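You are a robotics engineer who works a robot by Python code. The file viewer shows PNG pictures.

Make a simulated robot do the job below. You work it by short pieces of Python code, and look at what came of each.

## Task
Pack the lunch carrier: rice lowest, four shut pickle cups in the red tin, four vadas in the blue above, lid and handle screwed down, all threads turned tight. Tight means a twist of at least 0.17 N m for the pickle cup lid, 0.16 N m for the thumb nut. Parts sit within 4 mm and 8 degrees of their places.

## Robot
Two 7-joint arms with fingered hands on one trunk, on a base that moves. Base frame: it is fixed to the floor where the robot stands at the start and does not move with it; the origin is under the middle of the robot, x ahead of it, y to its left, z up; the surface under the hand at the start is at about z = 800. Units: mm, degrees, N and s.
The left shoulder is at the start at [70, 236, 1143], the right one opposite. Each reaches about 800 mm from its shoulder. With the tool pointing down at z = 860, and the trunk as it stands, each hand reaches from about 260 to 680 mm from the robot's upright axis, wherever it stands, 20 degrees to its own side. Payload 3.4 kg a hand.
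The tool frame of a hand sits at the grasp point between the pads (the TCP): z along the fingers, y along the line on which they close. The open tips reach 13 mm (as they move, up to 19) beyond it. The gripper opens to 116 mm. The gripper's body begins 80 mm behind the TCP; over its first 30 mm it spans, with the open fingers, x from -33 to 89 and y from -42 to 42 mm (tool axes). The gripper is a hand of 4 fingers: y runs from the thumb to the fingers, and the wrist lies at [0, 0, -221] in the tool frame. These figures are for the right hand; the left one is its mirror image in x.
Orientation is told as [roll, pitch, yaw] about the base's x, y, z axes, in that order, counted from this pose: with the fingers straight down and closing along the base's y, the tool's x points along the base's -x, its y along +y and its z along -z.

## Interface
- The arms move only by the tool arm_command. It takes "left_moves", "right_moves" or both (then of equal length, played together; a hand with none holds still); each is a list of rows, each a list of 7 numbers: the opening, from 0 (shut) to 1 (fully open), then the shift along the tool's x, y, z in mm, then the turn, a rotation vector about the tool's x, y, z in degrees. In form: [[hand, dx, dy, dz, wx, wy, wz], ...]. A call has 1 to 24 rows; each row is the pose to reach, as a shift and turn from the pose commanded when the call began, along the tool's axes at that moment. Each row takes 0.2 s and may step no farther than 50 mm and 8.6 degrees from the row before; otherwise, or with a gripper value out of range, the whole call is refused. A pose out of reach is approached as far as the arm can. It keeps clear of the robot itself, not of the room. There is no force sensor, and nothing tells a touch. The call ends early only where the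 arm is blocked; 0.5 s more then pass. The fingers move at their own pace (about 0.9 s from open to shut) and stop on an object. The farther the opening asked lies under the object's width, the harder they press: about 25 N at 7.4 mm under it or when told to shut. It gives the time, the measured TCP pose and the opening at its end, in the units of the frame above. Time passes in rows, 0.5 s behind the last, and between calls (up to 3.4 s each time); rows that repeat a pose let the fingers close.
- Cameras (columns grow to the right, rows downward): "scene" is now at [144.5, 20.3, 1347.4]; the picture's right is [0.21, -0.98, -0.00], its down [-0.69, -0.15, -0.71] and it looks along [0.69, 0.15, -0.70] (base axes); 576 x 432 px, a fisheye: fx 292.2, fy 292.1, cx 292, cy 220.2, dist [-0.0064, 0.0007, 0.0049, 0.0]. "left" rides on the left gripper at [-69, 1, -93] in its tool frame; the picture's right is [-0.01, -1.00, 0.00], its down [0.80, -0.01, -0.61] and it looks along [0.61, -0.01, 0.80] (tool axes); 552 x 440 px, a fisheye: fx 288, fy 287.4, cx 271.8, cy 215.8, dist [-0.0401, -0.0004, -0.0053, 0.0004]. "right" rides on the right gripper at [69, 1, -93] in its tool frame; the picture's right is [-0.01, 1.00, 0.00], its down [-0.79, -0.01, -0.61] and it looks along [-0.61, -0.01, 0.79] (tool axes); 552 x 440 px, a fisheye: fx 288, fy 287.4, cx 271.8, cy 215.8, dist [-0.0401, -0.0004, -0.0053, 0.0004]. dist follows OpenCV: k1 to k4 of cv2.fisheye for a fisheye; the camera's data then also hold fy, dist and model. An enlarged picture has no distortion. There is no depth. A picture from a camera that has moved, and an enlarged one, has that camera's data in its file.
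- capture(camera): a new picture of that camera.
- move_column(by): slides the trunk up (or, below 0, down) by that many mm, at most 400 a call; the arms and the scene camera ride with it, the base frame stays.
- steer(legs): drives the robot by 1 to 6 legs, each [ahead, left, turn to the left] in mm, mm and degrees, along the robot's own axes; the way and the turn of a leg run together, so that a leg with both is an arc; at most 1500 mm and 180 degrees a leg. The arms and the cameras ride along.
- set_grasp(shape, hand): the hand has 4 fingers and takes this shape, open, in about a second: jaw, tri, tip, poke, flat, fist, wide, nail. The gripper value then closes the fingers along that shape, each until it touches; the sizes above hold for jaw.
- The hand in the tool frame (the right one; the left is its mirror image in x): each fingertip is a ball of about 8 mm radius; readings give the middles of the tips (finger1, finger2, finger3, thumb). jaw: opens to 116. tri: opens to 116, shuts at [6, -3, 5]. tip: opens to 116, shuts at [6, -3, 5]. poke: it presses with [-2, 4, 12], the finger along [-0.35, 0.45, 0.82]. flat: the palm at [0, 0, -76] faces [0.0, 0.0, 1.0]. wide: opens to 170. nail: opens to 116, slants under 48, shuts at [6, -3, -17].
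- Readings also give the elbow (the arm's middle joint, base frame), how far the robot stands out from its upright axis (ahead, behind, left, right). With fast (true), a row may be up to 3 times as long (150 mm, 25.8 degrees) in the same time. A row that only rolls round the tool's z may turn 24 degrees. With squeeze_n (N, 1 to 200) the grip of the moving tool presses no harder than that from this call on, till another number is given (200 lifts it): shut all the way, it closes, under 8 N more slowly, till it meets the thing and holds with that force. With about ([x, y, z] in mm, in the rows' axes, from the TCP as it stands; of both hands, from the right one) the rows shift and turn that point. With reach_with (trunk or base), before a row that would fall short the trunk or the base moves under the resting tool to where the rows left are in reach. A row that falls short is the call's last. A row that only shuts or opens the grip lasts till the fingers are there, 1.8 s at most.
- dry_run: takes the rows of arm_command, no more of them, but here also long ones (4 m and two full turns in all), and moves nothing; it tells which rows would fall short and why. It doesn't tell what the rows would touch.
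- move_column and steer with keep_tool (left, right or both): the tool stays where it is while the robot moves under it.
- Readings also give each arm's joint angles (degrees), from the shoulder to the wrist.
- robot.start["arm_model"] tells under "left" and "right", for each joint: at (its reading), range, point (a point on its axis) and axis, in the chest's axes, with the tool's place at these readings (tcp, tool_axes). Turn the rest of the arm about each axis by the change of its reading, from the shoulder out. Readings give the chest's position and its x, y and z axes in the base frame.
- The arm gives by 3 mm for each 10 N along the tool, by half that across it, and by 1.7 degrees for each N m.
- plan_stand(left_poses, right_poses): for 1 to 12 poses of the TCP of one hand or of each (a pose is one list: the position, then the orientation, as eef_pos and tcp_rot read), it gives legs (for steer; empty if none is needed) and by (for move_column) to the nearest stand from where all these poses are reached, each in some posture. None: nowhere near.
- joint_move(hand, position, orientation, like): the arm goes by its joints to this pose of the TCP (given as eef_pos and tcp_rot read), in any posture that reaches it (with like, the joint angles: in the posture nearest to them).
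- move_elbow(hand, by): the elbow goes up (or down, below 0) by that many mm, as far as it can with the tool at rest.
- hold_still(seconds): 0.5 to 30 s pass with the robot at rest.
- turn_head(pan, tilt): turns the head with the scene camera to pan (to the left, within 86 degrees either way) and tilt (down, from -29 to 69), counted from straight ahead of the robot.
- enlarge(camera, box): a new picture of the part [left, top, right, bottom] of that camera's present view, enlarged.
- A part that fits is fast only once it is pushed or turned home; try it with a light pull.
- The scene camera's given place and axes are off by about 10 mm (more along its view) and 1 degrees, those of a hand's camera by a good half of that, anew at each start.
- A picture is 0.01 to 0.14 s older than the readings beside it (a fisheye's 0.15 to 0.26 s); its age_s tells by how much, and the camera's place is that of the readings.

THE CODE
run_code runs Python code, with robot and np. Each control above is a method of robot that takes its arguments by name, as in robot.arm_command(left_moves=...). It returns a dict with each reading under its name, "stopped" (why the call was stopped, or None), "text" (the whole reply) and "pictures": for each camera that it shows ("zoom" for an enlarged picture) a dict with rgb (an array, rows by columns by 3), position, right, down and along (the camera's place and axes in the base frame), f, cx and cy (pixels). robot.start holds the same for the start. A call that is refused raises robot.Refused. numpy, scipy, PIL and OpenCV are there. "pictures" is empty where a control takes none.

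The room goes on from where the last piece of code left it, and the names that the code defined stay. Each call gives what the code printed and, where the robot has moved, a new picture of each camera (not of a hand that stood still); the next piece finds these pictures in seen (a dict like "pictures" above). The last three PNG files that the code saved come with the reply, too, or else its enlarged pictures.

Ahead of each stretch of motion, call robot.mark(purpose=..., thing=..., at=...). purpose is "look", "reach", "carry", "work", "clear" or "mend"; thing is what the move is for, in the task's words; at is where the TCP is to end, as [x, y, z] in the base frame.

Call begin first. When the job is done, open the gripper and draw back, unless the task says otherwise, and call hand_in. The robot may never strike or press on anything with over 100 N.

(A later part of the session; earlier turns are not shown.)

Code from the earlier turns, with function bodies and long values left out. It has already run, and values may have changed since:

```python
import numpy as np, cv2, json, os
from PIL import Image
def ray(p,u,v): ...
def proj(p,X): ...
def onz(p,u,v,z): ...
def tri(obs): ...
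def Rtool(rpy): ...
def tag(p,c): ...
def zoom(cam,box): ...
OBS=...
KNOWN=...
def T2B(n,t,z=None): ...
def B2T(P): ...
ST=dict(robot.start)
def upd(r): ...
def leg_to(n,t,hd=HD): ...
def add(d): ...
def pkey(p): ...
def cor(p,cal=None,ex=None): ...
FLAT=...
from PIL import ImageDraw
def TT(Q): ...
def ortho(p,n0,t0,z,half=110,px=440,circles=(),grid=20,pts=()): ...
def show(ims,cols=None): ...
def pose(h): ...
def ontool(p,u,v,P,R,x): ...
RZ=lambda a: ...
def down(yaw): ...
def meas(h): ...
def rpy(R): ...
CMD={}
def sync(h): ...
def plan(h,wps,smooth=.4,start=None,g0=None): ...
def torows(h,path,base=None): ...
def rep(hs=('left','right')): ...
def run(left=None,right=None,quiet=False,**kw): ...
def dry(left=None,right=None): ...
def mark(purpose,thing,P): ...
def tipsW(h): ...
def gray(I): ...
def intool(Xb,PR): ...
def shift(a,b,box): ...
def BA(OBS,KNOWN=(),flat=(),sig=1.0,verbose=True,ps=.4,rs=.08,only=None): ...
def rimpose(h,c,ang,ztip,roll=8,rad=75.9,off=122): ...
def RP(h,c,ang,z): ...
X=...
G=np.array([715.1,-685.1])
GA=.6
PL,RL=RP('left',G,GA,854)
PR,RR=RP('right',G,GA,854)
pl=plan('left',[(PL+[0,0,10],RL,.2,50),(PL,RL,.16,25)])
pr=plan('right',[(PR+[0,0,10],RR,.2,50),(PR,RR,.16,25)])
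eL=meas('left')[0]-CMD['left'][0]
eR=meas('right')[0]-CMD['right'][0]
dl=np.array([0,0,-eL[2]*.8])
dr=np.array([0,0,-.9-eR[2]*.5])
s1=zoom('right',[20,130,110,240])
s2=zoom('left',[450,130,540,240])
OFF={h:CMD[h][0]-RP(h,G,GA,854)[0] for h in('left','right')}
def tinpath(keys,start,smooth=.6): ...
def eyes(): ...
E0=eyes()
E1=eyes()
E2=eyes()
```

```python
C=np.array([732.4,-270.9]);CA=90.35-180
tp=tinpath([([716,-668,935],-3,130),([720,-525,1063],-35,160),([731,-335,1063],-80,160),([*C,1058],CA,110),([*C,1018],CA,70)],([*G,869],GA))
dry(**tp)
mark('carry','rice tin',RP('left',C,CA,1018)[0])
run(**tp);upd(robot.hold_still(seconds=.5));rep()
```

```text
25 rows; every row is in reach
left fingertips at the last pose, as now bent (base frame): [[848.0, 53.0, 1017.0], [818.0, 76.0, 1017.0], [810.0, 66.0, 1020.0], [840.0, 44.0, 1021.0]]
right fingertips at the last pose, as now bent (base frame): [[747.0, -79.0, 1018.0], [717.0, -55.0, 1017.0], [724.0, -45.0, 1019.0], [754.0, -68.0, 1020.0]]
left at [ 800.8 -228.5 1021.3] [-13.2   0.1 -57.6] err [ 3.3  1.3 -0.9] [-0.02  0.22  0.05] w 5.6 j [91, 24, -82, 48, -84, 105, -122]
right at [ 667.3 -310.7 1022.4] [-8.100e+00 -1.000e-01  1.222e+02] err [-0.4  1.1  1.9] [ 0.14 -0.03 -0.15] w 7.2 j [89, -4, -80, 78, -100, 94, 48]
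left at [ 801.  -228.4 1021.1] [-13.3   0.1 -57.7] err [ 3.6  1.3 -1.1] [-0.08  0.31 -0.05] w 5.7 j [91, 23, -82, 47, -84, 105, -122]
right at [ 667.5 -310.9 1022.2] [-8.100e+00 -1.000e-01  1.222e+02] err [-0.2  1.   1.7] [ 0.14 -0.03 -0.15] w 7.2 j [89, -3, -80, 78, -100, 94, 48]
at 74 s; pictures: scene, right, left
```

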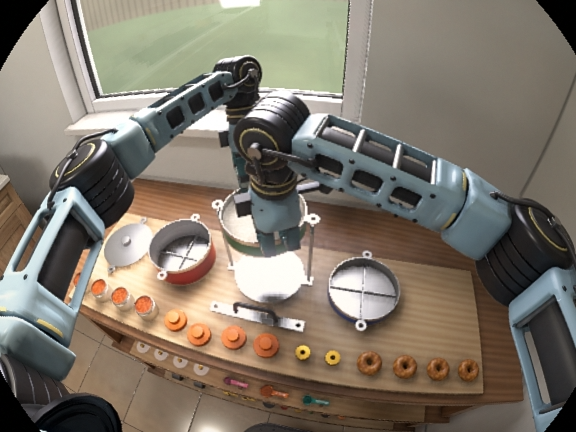

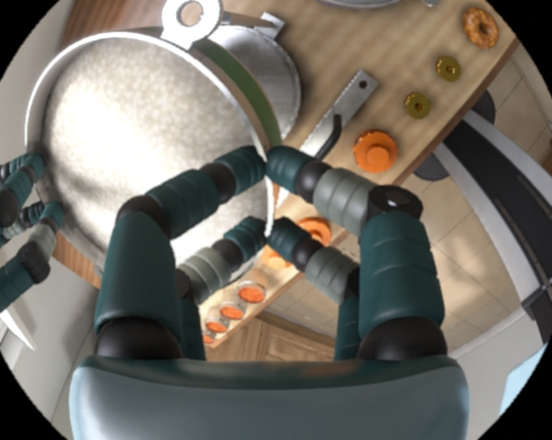

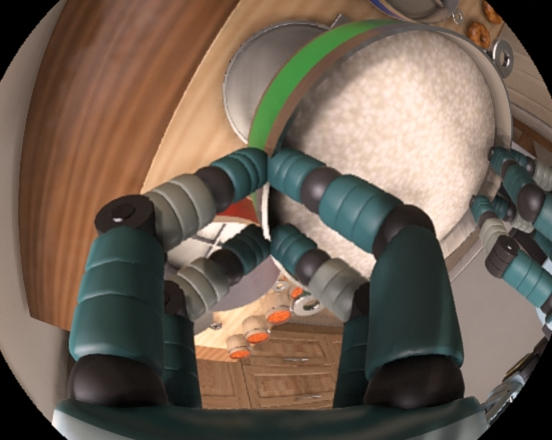

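```python
u1=zoom('scene',[200,190,245,235]);u2=zoom('scene',[292,200,337,245]);u3=zoom('left',[275,265,335,325]);u4=zoom('left',[470,35,520,85]);u5=zoom('right',[165,0,235,50])
show([u1['rgb'],u2['rgb'],u3['rgb'],u4['rgb'],u5['rgb']],3)
```

```text
at 74 s; pictures: v017.png
```

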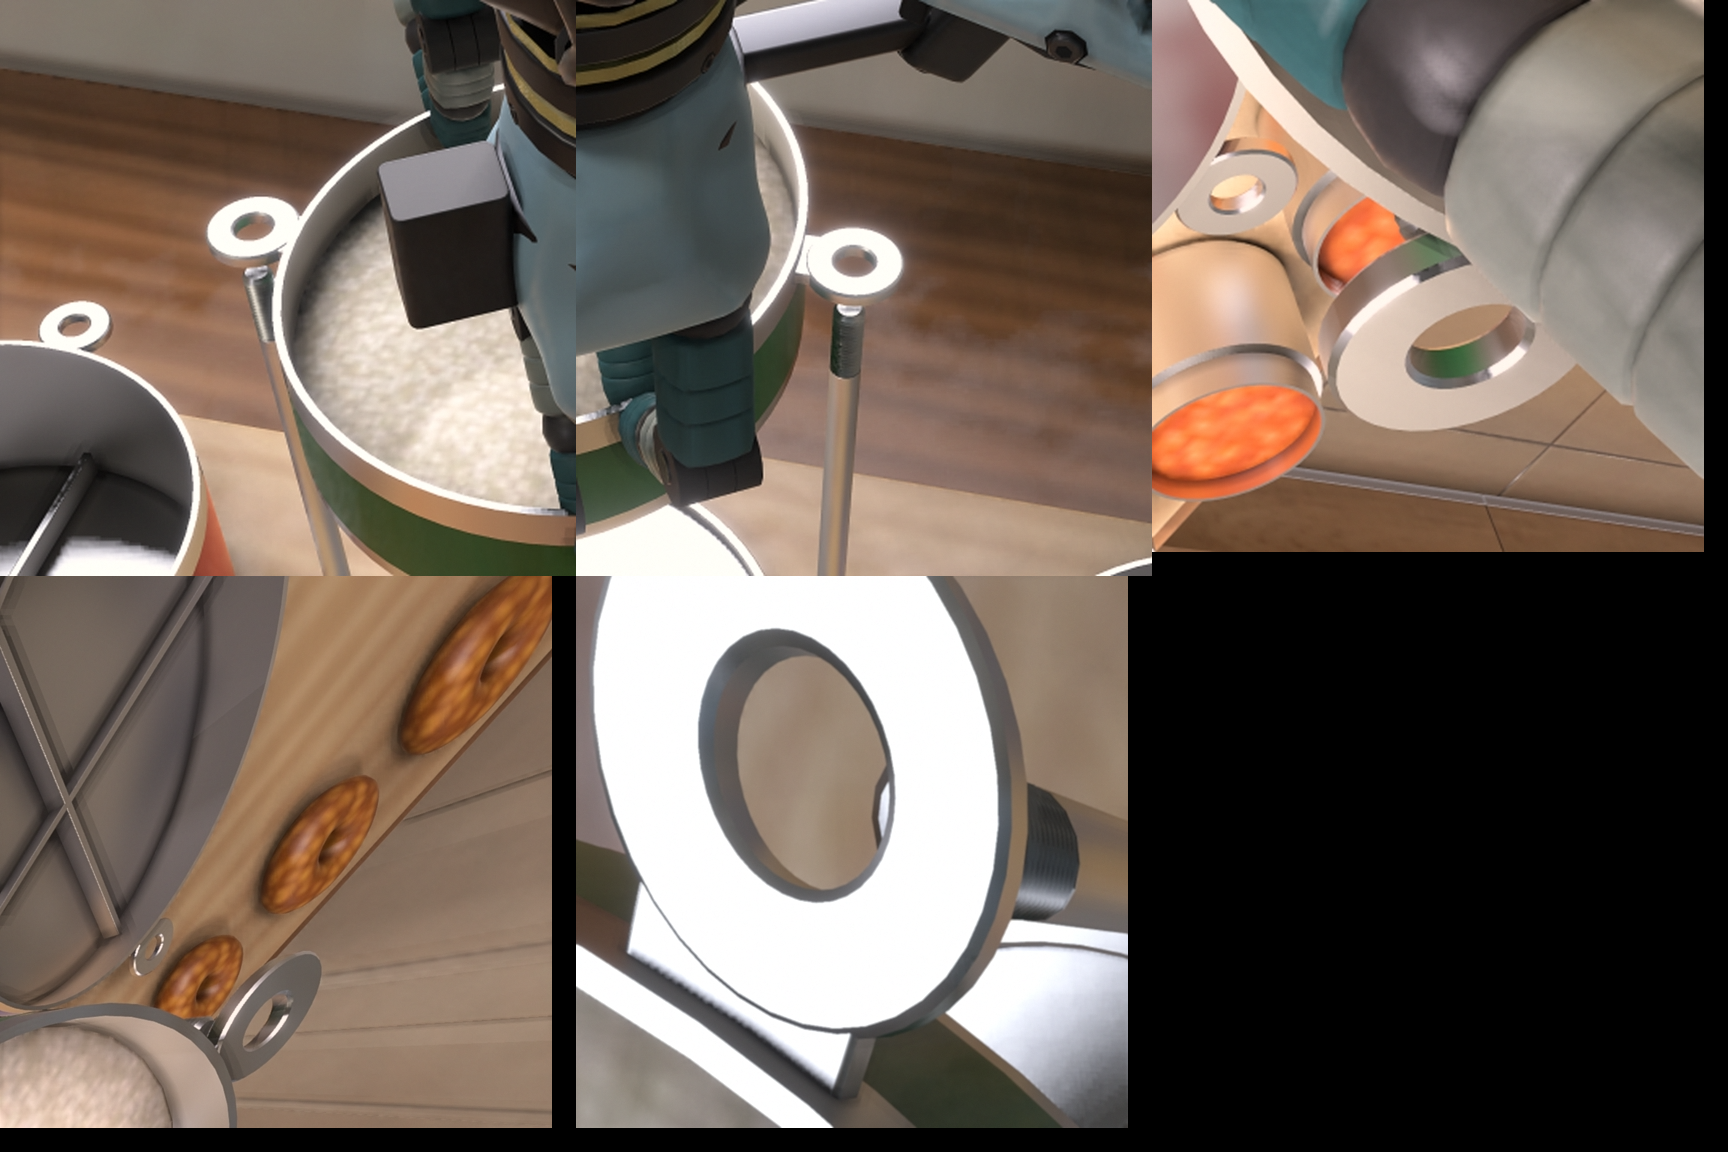

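```python
def triT(o):
    Xb,e=tri([(cor(p),u,v) for p,u,v in o]);return B2T(Xb).round(1),e
RODL,RODR=B2T(X['rodLtip']),B2T(X['rodRtip']);print(RODL,RODR)
print('L',*triT([(u1,253,226),(u3,318,346)]))
print('R',*triT([(u2,278,259),(u4,268,442),(u5,221,190)]))
print('R',*triT([(u2,278,259),(u5,221,190)]))
def PT(p,Q): return proj(cor(p),TT(np.array(Q,float)))
print(PT(u1,RODL),PT(u2,RODR),PT(u5,RODR),PT(u5,RODR-[0,0,20]))
def draw(p,pts=(),rings=(),col=(255,0,255)):
    I=Image.fromarray(p['rgb'].copy());d=ImageDraw.Draw(I)
    for Q in pts:
        x,y=PT(p,Q)[0];d.line([x-5,y,x+5,y],fill=col);d.line([x,y-5,x,y+5],fill=col)
    a=np.linspace(0,2*np.pi,48)
    for Q,r in rings:
        uv=PT(p,np.array(Q,float)+r*np.c_[np.cos(a),np.sin(a),0*a]);d.line([tuple(q) for q in uv],fill=(0,255,0))
    return I
rg=[(RODL,3.5),(RODR,3.5),(RODL-[0,0,22],3.5),(RODR-[0,0,22],3.5)]
show([draw(p,rings=rg) for p in(u1,u2,u5)])
```

```text
[ 731.91355645 -177.92978563 1003.14740853] [ 733.021037   -363.91269842 1003.26369022]
L [ 735.3 -176.5 1016.3] [0.4 0.4]
R [ 735.3 -362.9 1017.1] [0.6 0.9 0.9]
R [ 734.7 -363.4 1018.5] [0.5 0.5]
[[261.35118328 271.51013667]] [[277.49480309 307.87008571]] [[346.04003889 238.67399697]] [[441.08144269 264.55450115]]
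at 74 s; pictures: v018.png
```

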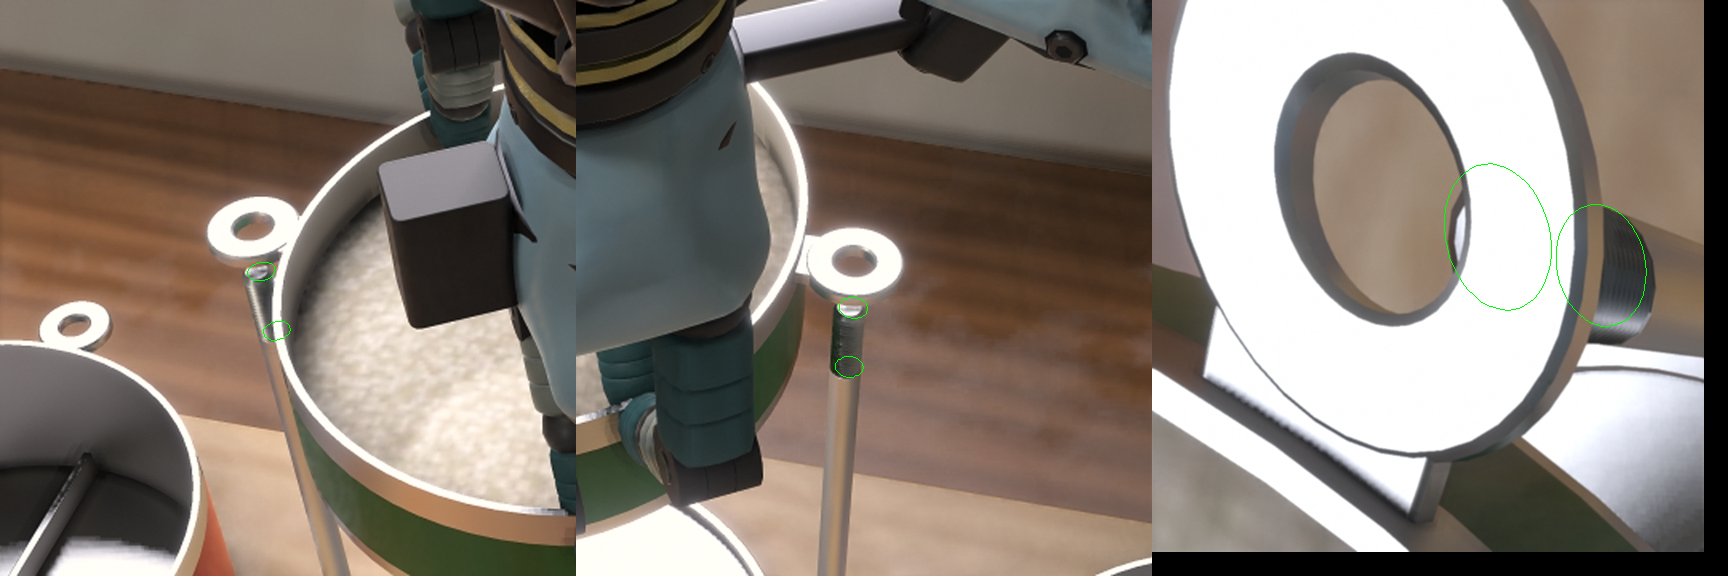

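```python
C2=C+[-2.6,-.3];CA2=CA+.35
mark('carry','rice tin',RP('left',C2,CA2,1006)[0])
run(**tinpath([([*C2,1014],CA2,15),([*C2,1006],CA2,15)],([*C,1018],CA),smooth=.3));upd(robot.hold_still(seconds=.5))
u1=zoom('scene',[210,205,240,235]);u2=zoom('scene',[298,210,328,240]);u3=zoom('left',[275,265,335,325]);u5=zoom('right',[165,0,235,50])
show([u1['rgb'],u2['rgb'],u3['rgb'],u5['rgb']],2)
```

```text
left at [ 798.2 -228.7 1009.7] [-13.1   0.2 -57.5] err [ 3.6  0.9 -0.5] [ 0.11  0.19 -0.2 ] w 5.7 j [90, 25, -82, 50, -84, 103, -121]
right at [ 665.6 -309.8 1009.6] [ -8.   -0.  122.3] err [0.2 2.8 1.1] [-0.  -0.  -0.4] w 7.2 j [88, -3, -81, 79, -100, 93, 49]
at 76 s; pictures: scene, right, left, v019.png
```

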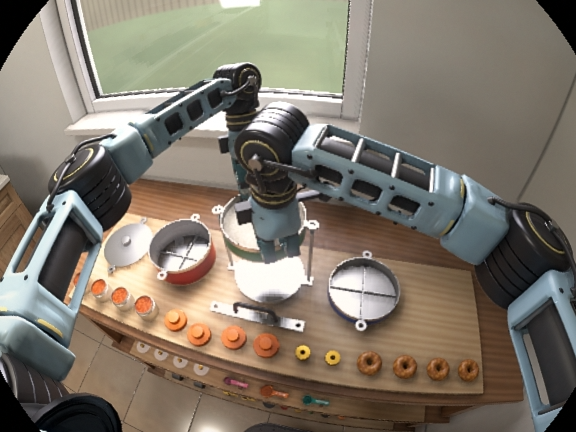

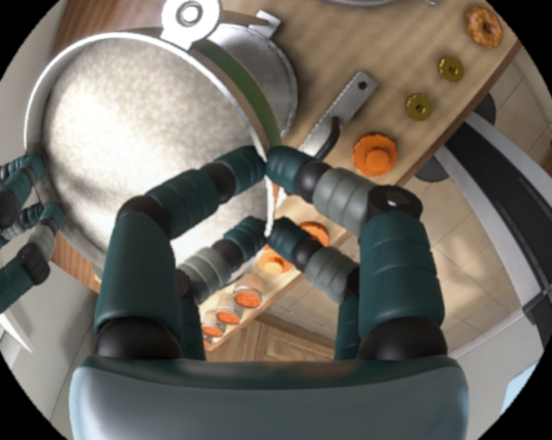

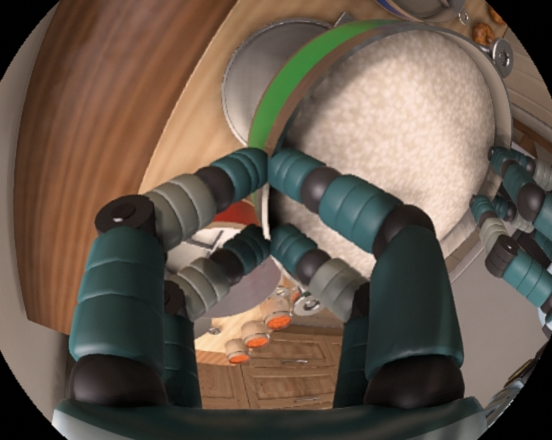

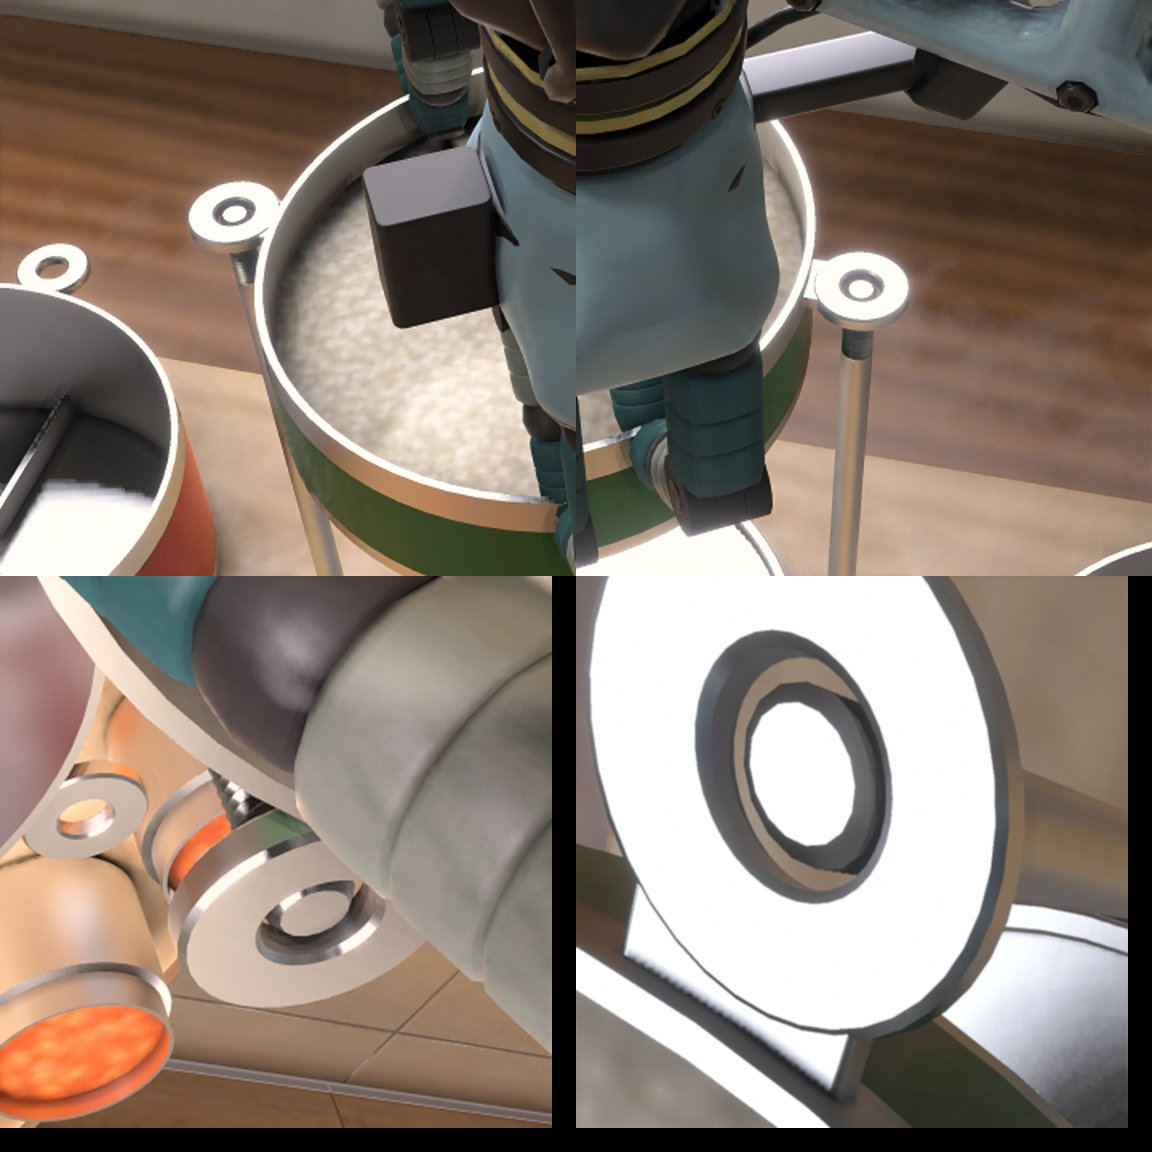

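```python
add(dict(rodLtip=[(u1,234,213),(u3,316,909-576)],rodRtip=[(u2,861-576,288),(u5,805-576,774-576)]))
C3=C2+[-.6,-.6]
mark('carry','rice tin',RP('left',C3,CA2,861)[0])
tp=tinpath([([*C2,985],CA2,50),([*C3,880],CA2,90),([*C3,868],CA2,35),([*C3,860],CA2,15)],([*C2,1006],CA2),smooth=.4)
run(**tp);upd(robot.hold_still(seconds=.5));rep()
u6=zoom('scene',[215,220,325,320])
```

```text
left at [ 796.4 -228.9  864.6] [-13.    0.1 -57.3] err [2.4 1.4 0.4] [0.08 0.05 0.  ] w 5.7 j [77, 22, -85, 44, -88, 89, -126]
right at [ 666.1 -311.2  863.2] [-8.100e+00 -1.000e-01  1.225e+02] err [1.4 2.  0.7] [ 0.14 -0.03 -0.2 ] w 7.1 j [75, -3, -93, 75, -110, 79, 48]
left at [ 796.3 -229.   864.6] [-13.    0.  -57.3] err [2.3 1.3 0.4] [-0.  0.  0.] w 5.7 j [77, 22, -85, 44, -88, 89, -126]
right at [ 666.  -311.1  862.9] [-8.000e+00 -1.000e-01  1.225e+02] err [1.3 2.  0.4] [ 0.08  0.05 -0.2 ] w 7.1 j [75, -3, -93, 75, -110, 79, 48]
at 80 s; pictures: scene, right, left, 164_zoom.png
```

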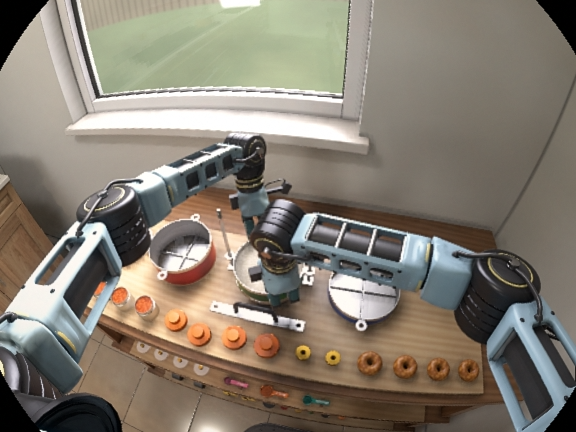

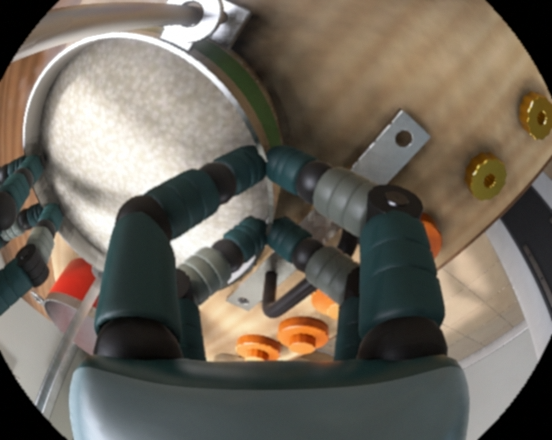

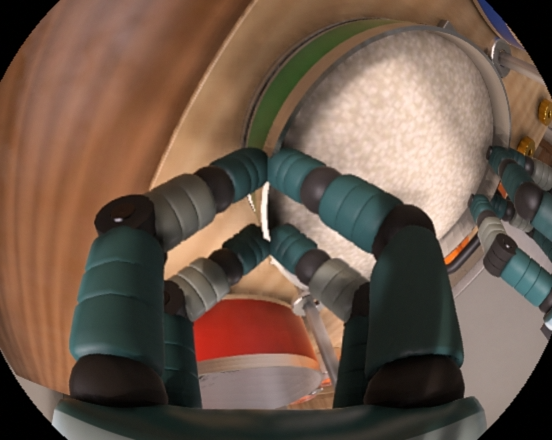

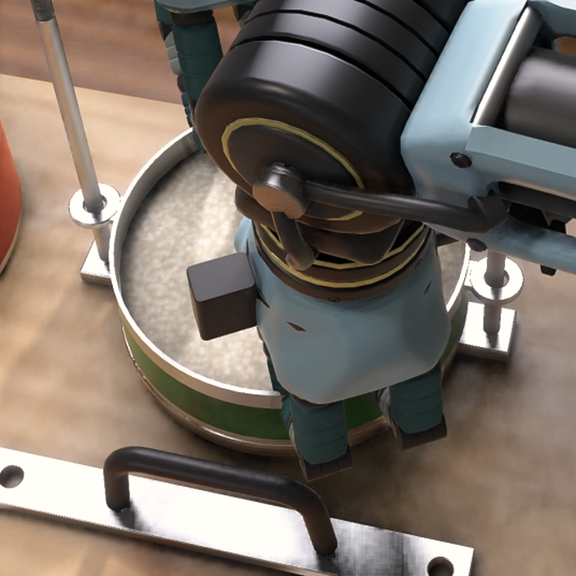

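```python
def zline(p,u,v,nt):
    q=cor(p);o=B2T(q['position']);d=B2T(ray(q,u,v));s=((np.array(nt)-o[:2])@d[:2])/(d[:2]@d[:2]);Q=o+s*d;return Q.round(1)
print(zline(u6,94,206,[730.6,-178]),zline(u6,495,278,[732,-364]))
run(**tinpath([([*C3,857],CA2,10)],([*C3,860],CA2),smooth=.2));upd(robot.hold_still(seconds=.5));rep()
u7=zoom('scene',[215,220,325,320]);print(shift(u6,u7,[70,185,115,230]),shift(u6,u7,[470,255,525,305]),shift(u6,u7,[0,455,40,500]))
u8=zoom('left',[230,20,350,160]);u9=zoom('right',[190,0,300,150]);show([u7['rgb'],u8['rgb'],u9['rgb']])
```

```text
[ 730.1 -177.2  856.7] [ 732.  -363.7  857.2]
left at [ 796.2 -228.9  864.1] [-12.8   0.  -57.4] err [2.2 1.3 2.9] [ 0.11 -0.17 -0.1 ] w 5.5 j [77, 22, -85, 44, -88, 88, -126]
right at [ 664.2 -311.2  864.2] [ -8.2   0.  122.5] err [-0.6  2.   4.7] [ 0.11 -0.17 -0.2 ] w 7.2 j [75, -3, -93, 75, -110, 79, 48]
left at [ 795.2 -228.1  864.9] [-12.9   0.  -57.1] err [1.3 2.1 3.7] [ 0.05 -0.08  0.2 ] w 5.5 j [76, 22, -85, 44, -88, 88, -126]
right at [ 664.2 -311.2  864.1] [ -8.2   0.  122.5] err [-0.6  2.   4.6] [ 0.11 -0.17 -0.2 ] w 7.2 j [75, -3, -93, 75, -110, 79, 48]
(0, 0, 1.0) (-1, -1, 0.99) (0, -2, 1.0)
at 81 s; pictures: scene, v020.png
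```

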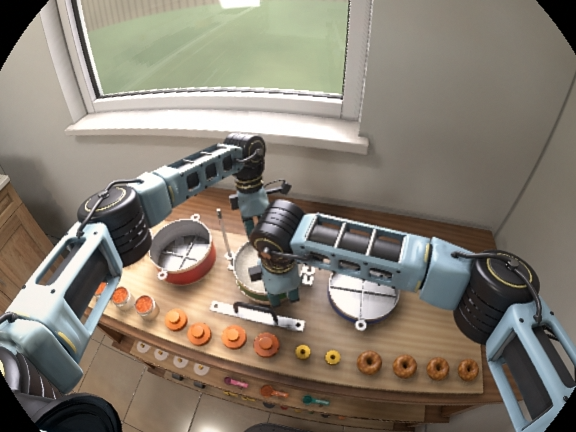

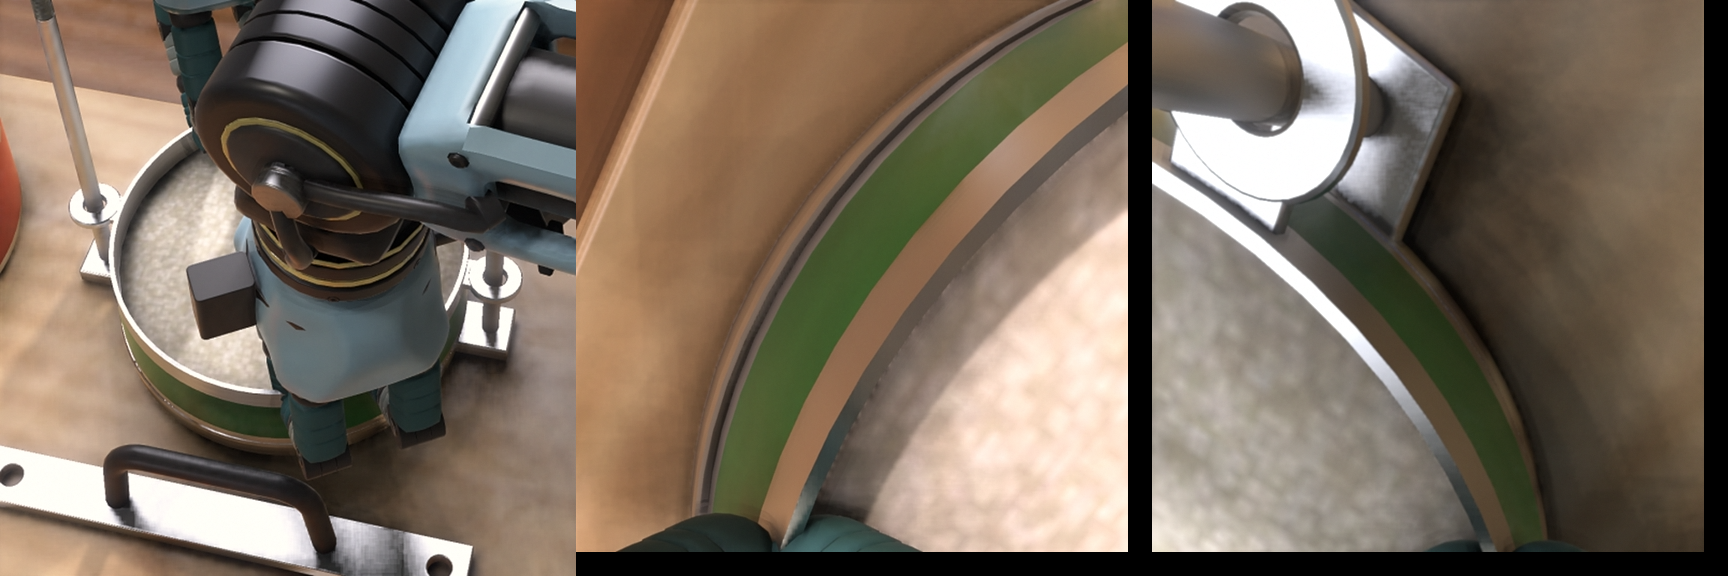

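```python
X=BA(OBS,KNOWN,flat=FLAT,only=['rodLtip','rodRtip','red_e1','red_e2','blue_c'])
CMD['left']=(CMD['left'][0]+np.array([2.8,1.0,-.8]),CMD['left'][1]);CMD['right']=(CMD['right'][0]+np.array([0,1.3,1.0]),CMD['right'][1])
RED=((B2T(X['red_e1'])+B2T(X['red_e2']))/2)[:2];RA=np.degrees(np.arctan2(*(B2T(X['red_e2'])-B2T(X['red_e1']))[[1,0]]));print(RED,RA)
PL,RL=CMD['left'];PR,RR=CMD['right']
mark('clear','rice tin',PL+[0,0,45])
run(left=plan('left',[(PL+[0,0,3.5],None,0,30),(None,None,.15,50,41,.4),(PL+[0,0,45],None,.15,110)],smooth=.3),
    right=plan('right',[(PR+[0,0,3.5],None,0,30),(None,None,.15,50,41,.4),(PR+[0,0,45],None,.15,110)],smooth=.3))
pl=plan('left',[([800,-225,945],None,.2,150),([795,-205,1035],down(-20),.2,150),([750,-90,1030],down(40),.2,170),([*RED,905],down(90+RA),.2,170)])
pr=plan('right',[([600,-380,930],down(122),.3,150),([560,-500,960],down(150),.6,120)])
dry(left=pl,right=pr)
mark('reach','red tin',[*RED,826])
run(left=pl,right=pr);upd(robot.hold_still(seconds=.5));rep()
```

```text
scene [ 2.43 -1.73 10.01 -1.42 -0.45 -0.16]
left [ 1.27 -1.1   6.41 -0.17  0.24  0.29]
right [-0.47  2.17 -5.39  0.05  0.55  0.26]
('left', np.float64(443.8), np.float64(170.8), np.float64(1143.8)) [-0.29  0.28 -0.12 -0.01 -0.12 -0.07]
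('left', np.float64(650.5), np.float64(124.5), np.float64(1145.1)) [ 0.47  0.13  1.   -0.12  0.12  0.05]
('left', np.float64(710.4), np.float64(-11.9), np.float64(1194.4)) [ 0.21 -0.39 -0.12  0.14  0.05  0.01]
('left', np.float64(867.1), np.float64(-283.4), np.float64(974.8)) [-0.46  0.37 -0.46 -0.06 -0.05  0.02]
('left', np.float64(895.7), np.float64(36.7), np.float64(1100.5)) [ 0.08 -0.5   0.11  0.05  0.01 -0.01]
('right', np.float64(789.3), np.float64(-135.4), np.float64(1195.0)) [ 0.22  0.14 -0.73  0.02 -0.03 -0.01]
('right', np.float64(882.0), np.float64(-456.2), np.float64(981.3)) [ 1.93 -0.9  -2.21 -0.07  0.09 -0.12]
('right', np.float64(912.4), np.float64(-461.8), np.float64(1000.9)) [-0.3  -0.41  1.35  0.02 -0.03 -0.03]
rodRtip [ 732.3 -363.8 1003.7] [1.9, 1.1, 0.2, 1.0, 0.6, 0.1, 0.9, 0.2]
blue_c [ 723.  -491.7  825.2] [0.5, 1.3, 0.6, 0.3, 0.4, 0.6, 0.8]
red_e1 [627.2 -52.  875. ] [1.2, 1.3, 1.4, 0.8, 0.2, 0.8]
rodLtip [ 731.4 -177.8 1003.6] [0.8, 0.3, 0.1, 2.0, 0.7, 0.9]
red_e2 [813.3 -51.2 875. ] [1.0, 0.7, 0.6]
[720.24574134 -51.60073791] 0.27571586253680946
left at [ 794.9 -231.1  904. ] [-13.2  -0.1 -57.4] err [-1.9 -1.9 -1.4] [-0.19  0.11 -0.1 ] w 17.2 j [80, 24, -84, 49, -87, 92, -123]
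right at [ 663.8 -311.9  905.9] [ -8.    0.  122.5] err [-0.9 -0.   0.4] [ 0.  -0.  -0.2] w 17.2 j [79, -2, -90, 78, -107, 83, 48]
22 rows; every row is in reach
left fingertips at the last pose, as now bent (base frame): [[672.0, 211.0, 902.0], [685.0, 175.0, 902.0], [715.0, 187.0, 900.0], [703.0, 222.0, 900.0]]
right fingertips at the last pose, as now bent (base frame): [[715.0, -297.0, 954.0], [678.0, -290.0, 955.0], [683.0, -258.0, 955.0], [720.0, -265.0, 955.0]]
left at [718.5 -51.3 904.1] [-0.1  0.2 90.2] err [-1.8  0.3 -0.9] [-0.2  -0.1  -0.08] w 23.0 j [80, 65, -88, 89, -94, 83, 24]
right at [ 560.3 -502.3  959.1] [  0.   -0.2 149.8] err [ 0.3 -2.3 -0.9] [ 0.1   0.17 -0.2 ] w 68.8 j [80, 37, -83, 126, -96, 95, 29]
left at [718.4 -51.4 904.2] [-0.1  0.2 90.2] err [-1.8  0.2 -0.8] [-0.2  -0.1  -0.08] w 23.0 j [80, 65, -88, 89, -94, 83, 24]
right at [ 560.3 -502.5  959.1] [  0.   -0.2 149.8] err [ 0.3 -2.5 -0.9] [ 0.1   0.17 -0.2 ] w 68.8 j [80, 37, -83, 126, -96, 95, 29]
at 90 s; pictures: scene, right, left
```

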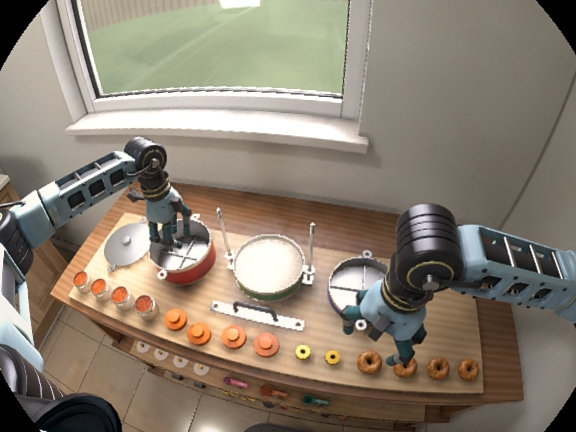

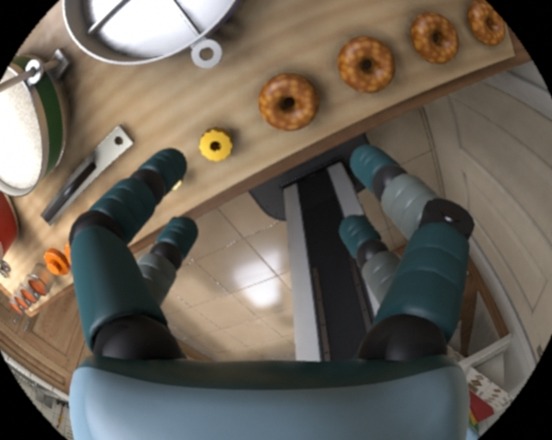

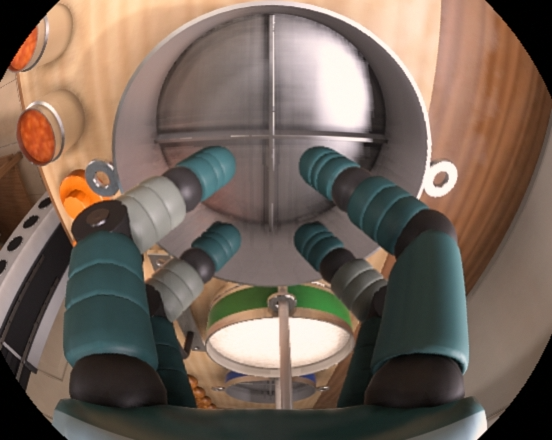

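```python
v1=zoom('left',[145,105,205,165]);v2=zoom('left',[240,100,300,160]);v3=zoom('left',[345,105,405,165]);v4=zoom('left',[75,152,125,202]);v5=zoom('left',[415,152,465,202]);v6=zoom('scene',[145,210,220,290]);vf=tag(robot.capture(camera='left')['pictures']['left'],'left')
show([v['rgb'] for v in(v1,v2,v3,v4,v5,v6)],3)
```

```text
at 90 s; pictures: v021.png
```

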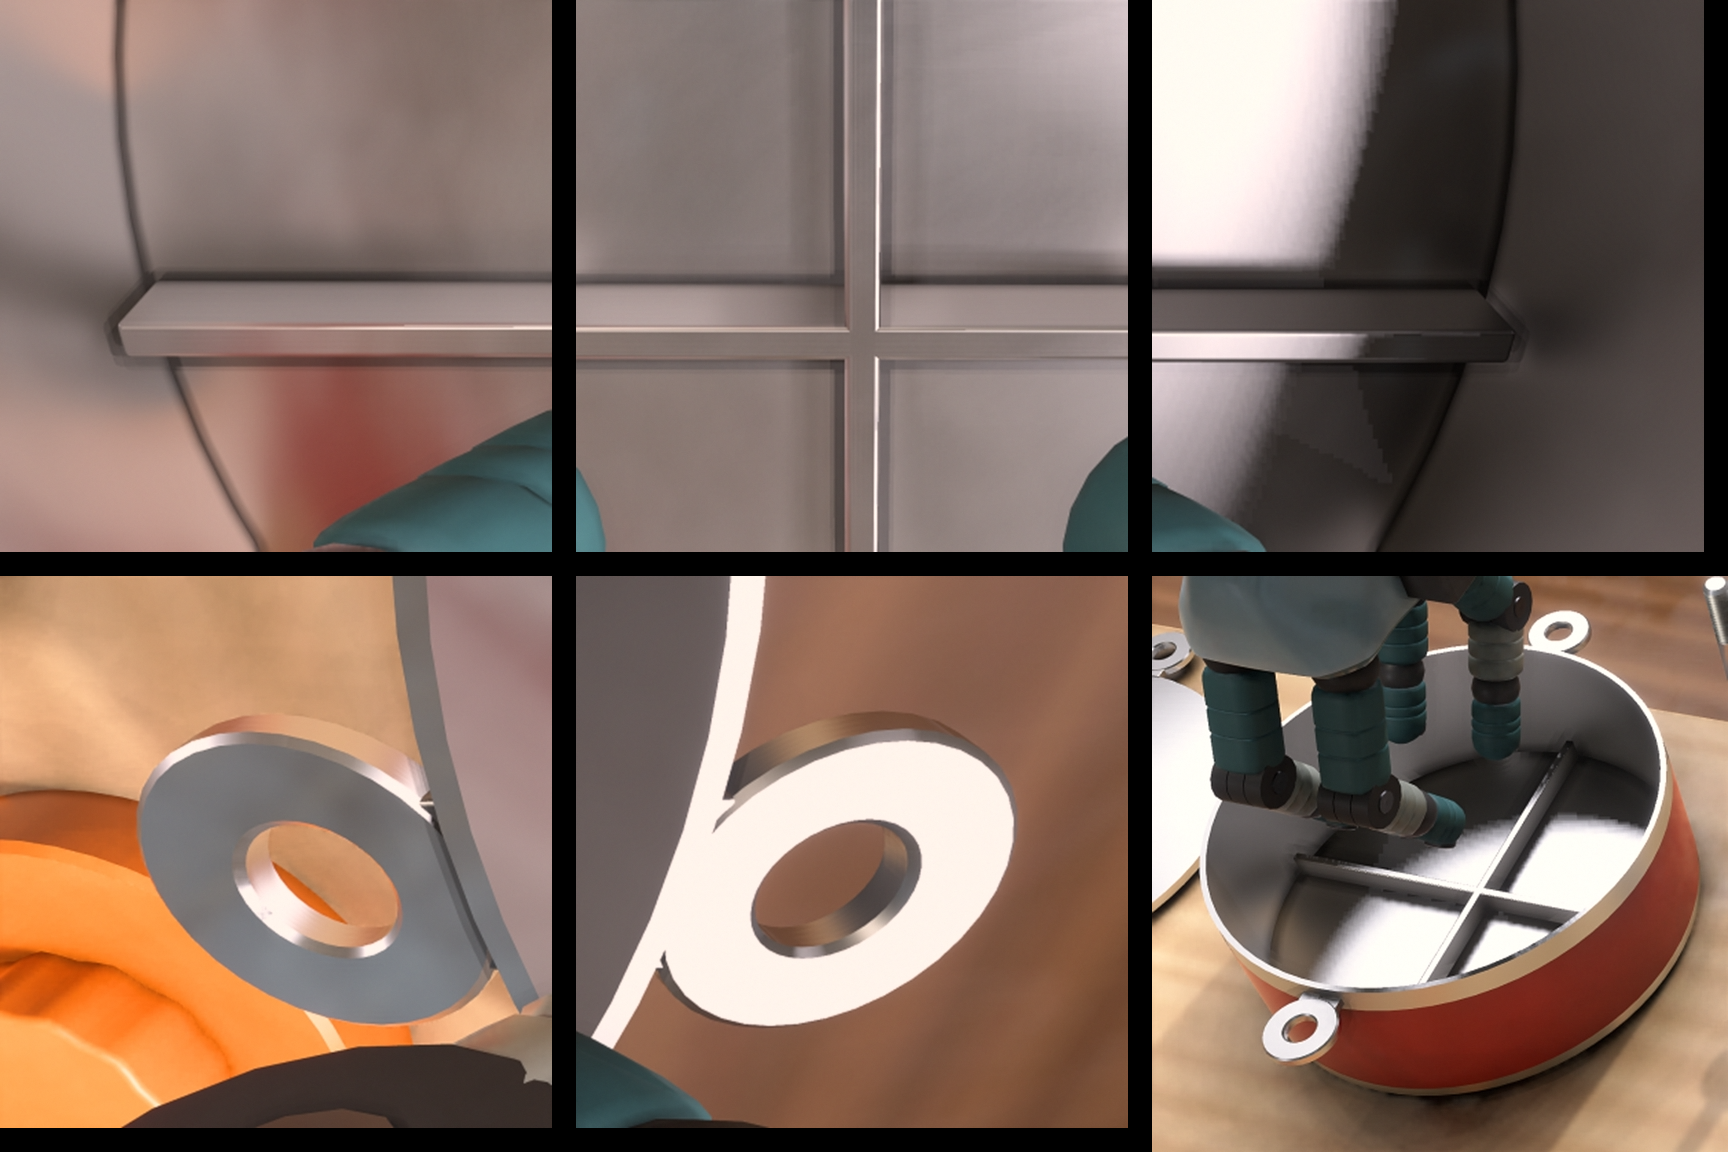

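```python
add(dict(red_e1=[(v4,317,888-576),(v6,1300-1152,1028-576)],red_e2=[(v5,836-576,888-576),(v6,1559-1152,632-576)],red_c=[(v2,863-576,345),(v6,1478-1152,892-576)]))
X=BA(OBS,KNOWN,flat=FLAT,only=['rodLtip','rodRtip','red_e1','red_e2','blue_c','red_c'])
rc=B2T(X['red_c'])
def onT(p,u,v,z): return B2T(onz(cor(p),u,v,z)).round(1)
def onplane(p,u,v,ax,val):
    q=cor(p);o=B2T(q['position']);d=B2T(ray(q,u,v));return (o+d*(val-o[ax])/d[ax]).round(1)
tA=onT(v2,100,329,rc[2]);tB=onT(v2,100,360,rc[2]);print('top edges',tA,tB,'foot',onplane(v2,100,285,1,tA[1]))
print('ends',onT(v1,120,340,rc[2]),onT(v3,1514-1152,346,rc[2]))
RED=((B2T(X['red_e1'])+B2T(X['red_e2']))/2)[:2];print(RED)
show([ortho(vf,*RED,z,half=90,px=540,circles=[(*RED,r)]) for z,r in((880,79.3),(814,76.5),(817,76.5))])
```

```text
scene [ 2.41 -1.58 10.44 -1.39 -0.42 -0.15]
left [ 1.29 -1.44  6.04 -0.18  0.23  0.33]
right [-0.45  2.06 -5.29  0.02  0.52  0.28]
('left', np.float64(443.8), np.float64(170.8), np.float64(1143.8)) [-0.29  0.28 -0.1  -0.01 -0.11 -0.07]
('left', np.float64(650.5), np.float64(124.5), np.float64(1145.1)) [ 0.55  0.09  1.28 -0.11  0.12  0.05]
('left', np.float64(710.4), np.float64(-11.9), np.float64(1194.4)) [ 0.22 -0.4  -0.07  0.13  0.05  0.01]
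('left', np.float64(867.1), np.float64(-283.4), np.float64(974.8)) [-0.4   0.59 -0.2  -0.07 -0.04  0.02]
('left', np.float64(895.7), np.float64(36.7), np.float64(1100.5)) [ 0.07 -0.5   0.12  0.05  0.01 -0.01]
('right', np.float64(789.3), np.float64(-135.4), np.float64(1195.0)) [ 0.2   0.14 -0.67  0.02 -0.03 -0.01]
('right', np.float64(882.0), np.float64(-456.2), np.float64(981.3)) [ 2.06 -0.72 -2.26 -0.05  0.08 -0.13]
('right', np.float64(912.4), np.float64(-461.8), np.float64(1000.9)) [-0.3  -0.32  1.25  0.01 -0.03 -0.03]
rodRtip [ 732.3 -363.9 1003.7] [1.9, 1.2, 0.2, 1.0, 0.6, 0.2, 1.0, 0.2]
blue_c [ 723.1 -491.7  825.3] [0.5, 1.3, 0.6, 0.3, 0.4, 0.6, 0.8]
red_e1 [627.6 -52.3 874.7] [1.2, 1.1, 1.5, 0.8, 0.2, 0.6, 0.3, 1.3]
rodLtip [ 731.5 -178.  1003.6] [0.8, 0.3, 0.2, 2.2, 0.6, 0.9]
red_e2 [813.5 -51.5 874.5] [0.7, 1.1, 0.8, 0.5, 1.0]
red_c [720.4 -52.2 827.5] [0.5, 1.8]
top edges [704.9 -51.  827.5] [704.8 -53.7 827.5] foot [704.2 -51.  817.5]
ends [643.4 -52.5 827.5] [797.5 -51.6 827.5]
[720.52021166 -51.86675279]
at 90 s; pictures: v022.png
```

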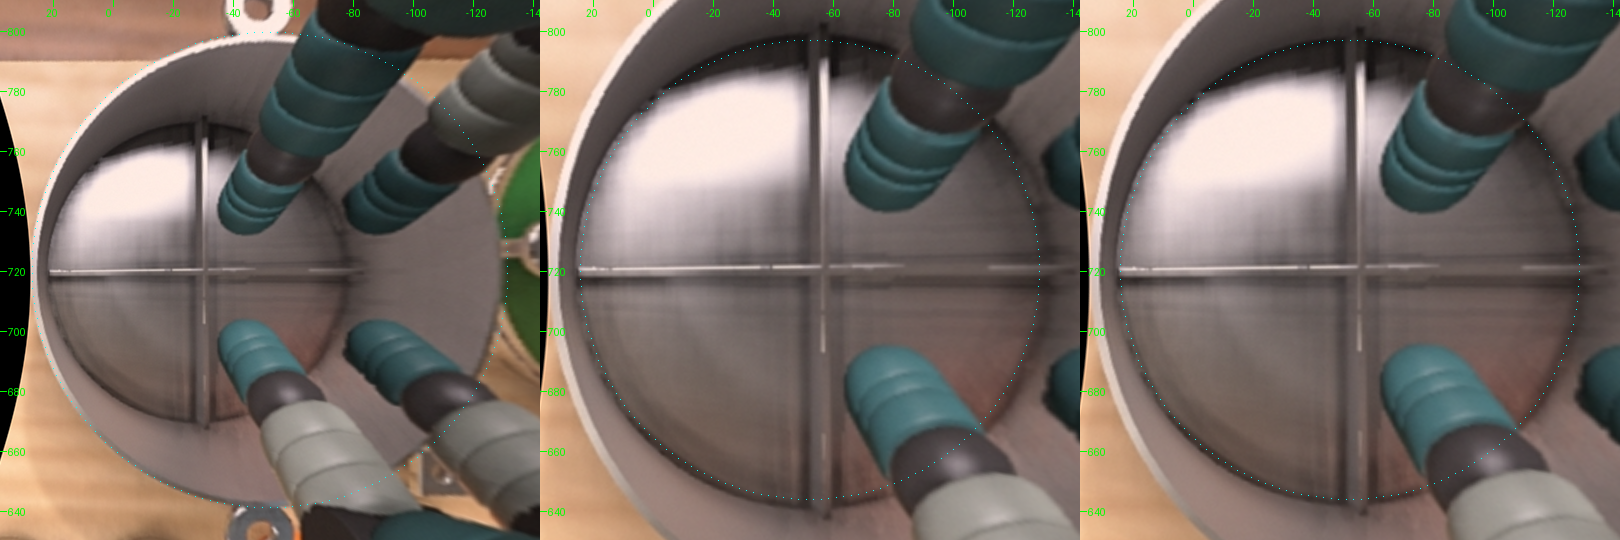

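```python
def resync(h,k=1.0):
    P,R=meas(h);Pc,Rc=CMD[h];CMD[h]=(Pc+k*(P-Pc),Rc)
resync('left');resync('right')
RED=np.array([720.5,-52.0]);RA=.3
mark('reach','red tin',[*RED,829.5])
run(left=plan('left',[([*RED,845],down(90+RA),.13,90),([*RED,829.5],None,.12,30)]))
print(tipsW('left'))
P,R=CMD['left']
run(left=[(P,R,g) for g in(0,0,0)]);print(tipsW('left'),ST['left_fingertips'])
mark('carry','red tin',[*RED,850])
run(left=plan('left',[([*RED,850],None,0,35)]));upd(robot.hold_still(seconds=.5))
v7=zoom('scene',[145,210,220,290]);v8=tag(robot.capture(camera='left')['pictures']['left'],'left');v9=zoom('left',[225,130,320,260])
show([v7['rgb'],v9['rgb']])
```

```text
left at [720.  -54.3 833.5] [-0.2  0.1 90.2] err [-0.5 -2.3  4. ] [-0.1 -0.2 -0.1] w 14.3 j [72, 61, -90, 83, -97, 73, 23]
[[705.2 -35.3 829.8]
 [704.7 -72.9 828.9]
 [734.8 -72.4 828.4]
 [734.9 -36.2 828.7]]
left at [721.4 -53.8 832.8] [-0.2  0.1 90.2] err [ 0.9 -1.8  3.3] [-0.1 -0.2 -0.1] w 0.8 j [72, 61, -90, 83, -97, 73, 23]
[[714.5 -34.7 828.7]
 [714.1 -72.9 828.4]
 [727.5 -73.1 828.8]
 [726.  -36.8 830.3]] [[-19.1, 6.8, 4.0], [19.1, 7.4, 4.4], [19.3, -6.0, 4.1], [-17.0, -4.7, 2.5]]
left at [721.7 -53.6 850.6] [-0.2  0.2 90.2] err [ 1.2 -1.6  0.6] [-0.2 -0.2 -0.1] w 0.8 j [74, 62, -89, 85, -96, 76, 24]
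at 95 s; pictures: scene, left, v023.png
```

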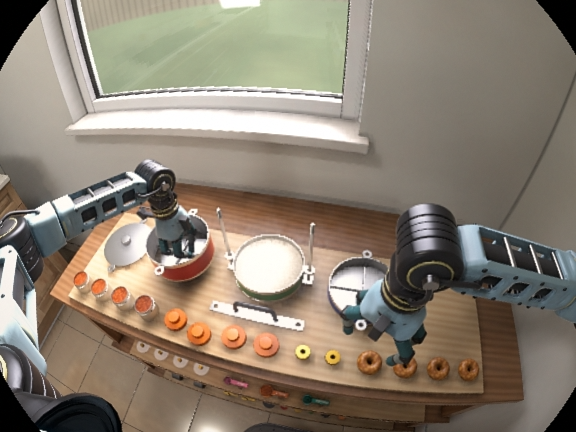

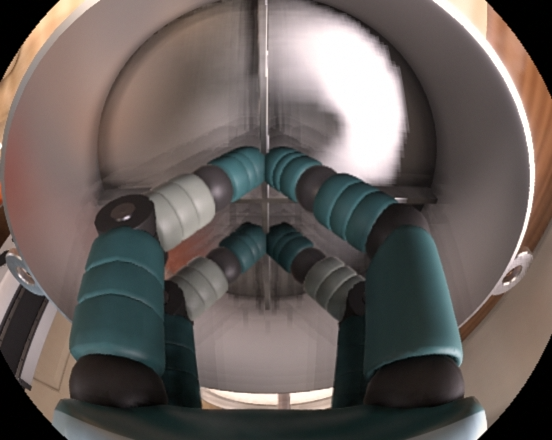

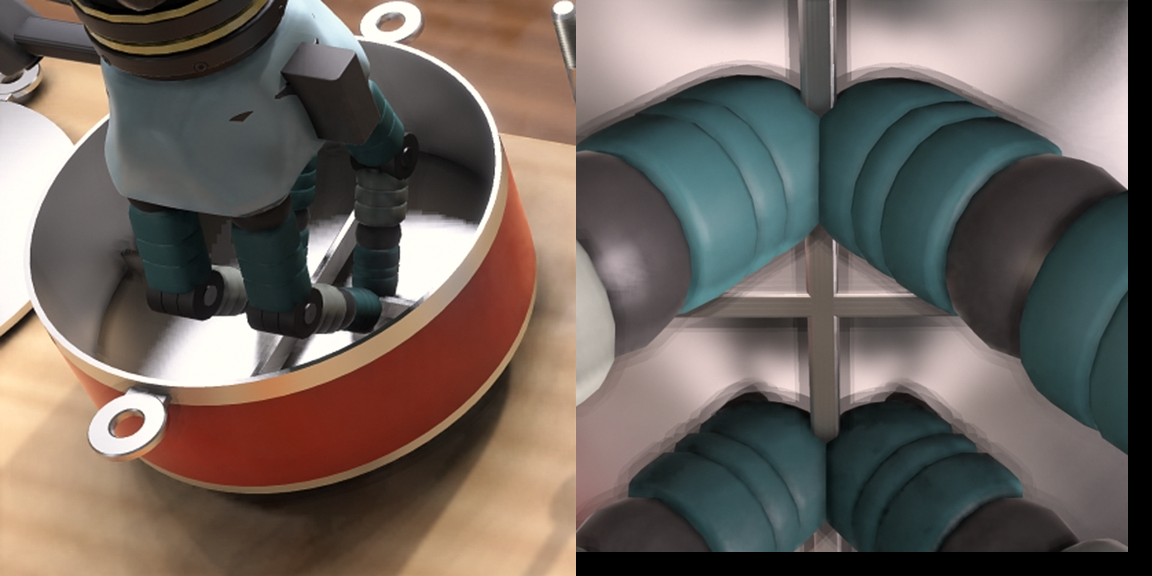

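```python
def eyesR(): return zoom('left',[0,245,50,300]),zoom('left',[488,245,540,300]),zoom('left',[245,165,290,225])
A0=eyesR();upd(robot.hold_still(seconds=3));A1=eyesR();rep(['left']);print(ST['left_fingertips'])
v10=zoom('scene',[145,210,220,290])
print([shift(a,b,[150,150,400,400]) for a,b in zip(A0,A1)],shift(v7,v10,[85,385,170,465]),shift(v7,v10,[355,2,430,45]))
show([a['rgb'] for a in A1]+[v10['rgb']],2)
```

```text
left at [721.7 -53.6 850.5] [-0.2  0.2 90.2] err [ 1.2 -1.6  0.5] [-0.2 -0.2 -0.1] w 0.8 j [74, 62, -89, 85, -96, 76, 24]
[[-19.1, 6.8, 4.0], [19.1, 7.4, 4.4], [19.3, -6.0, 4.1], [-17.0, -4.7, 2.5]]
[(0, 0, 1.0), (0, 0, 1.0), (0, 0, 1.0)] (0, 0, 0.99) (0, 0, 0.99)
at 98 s; pictures: scene, v024.png
```

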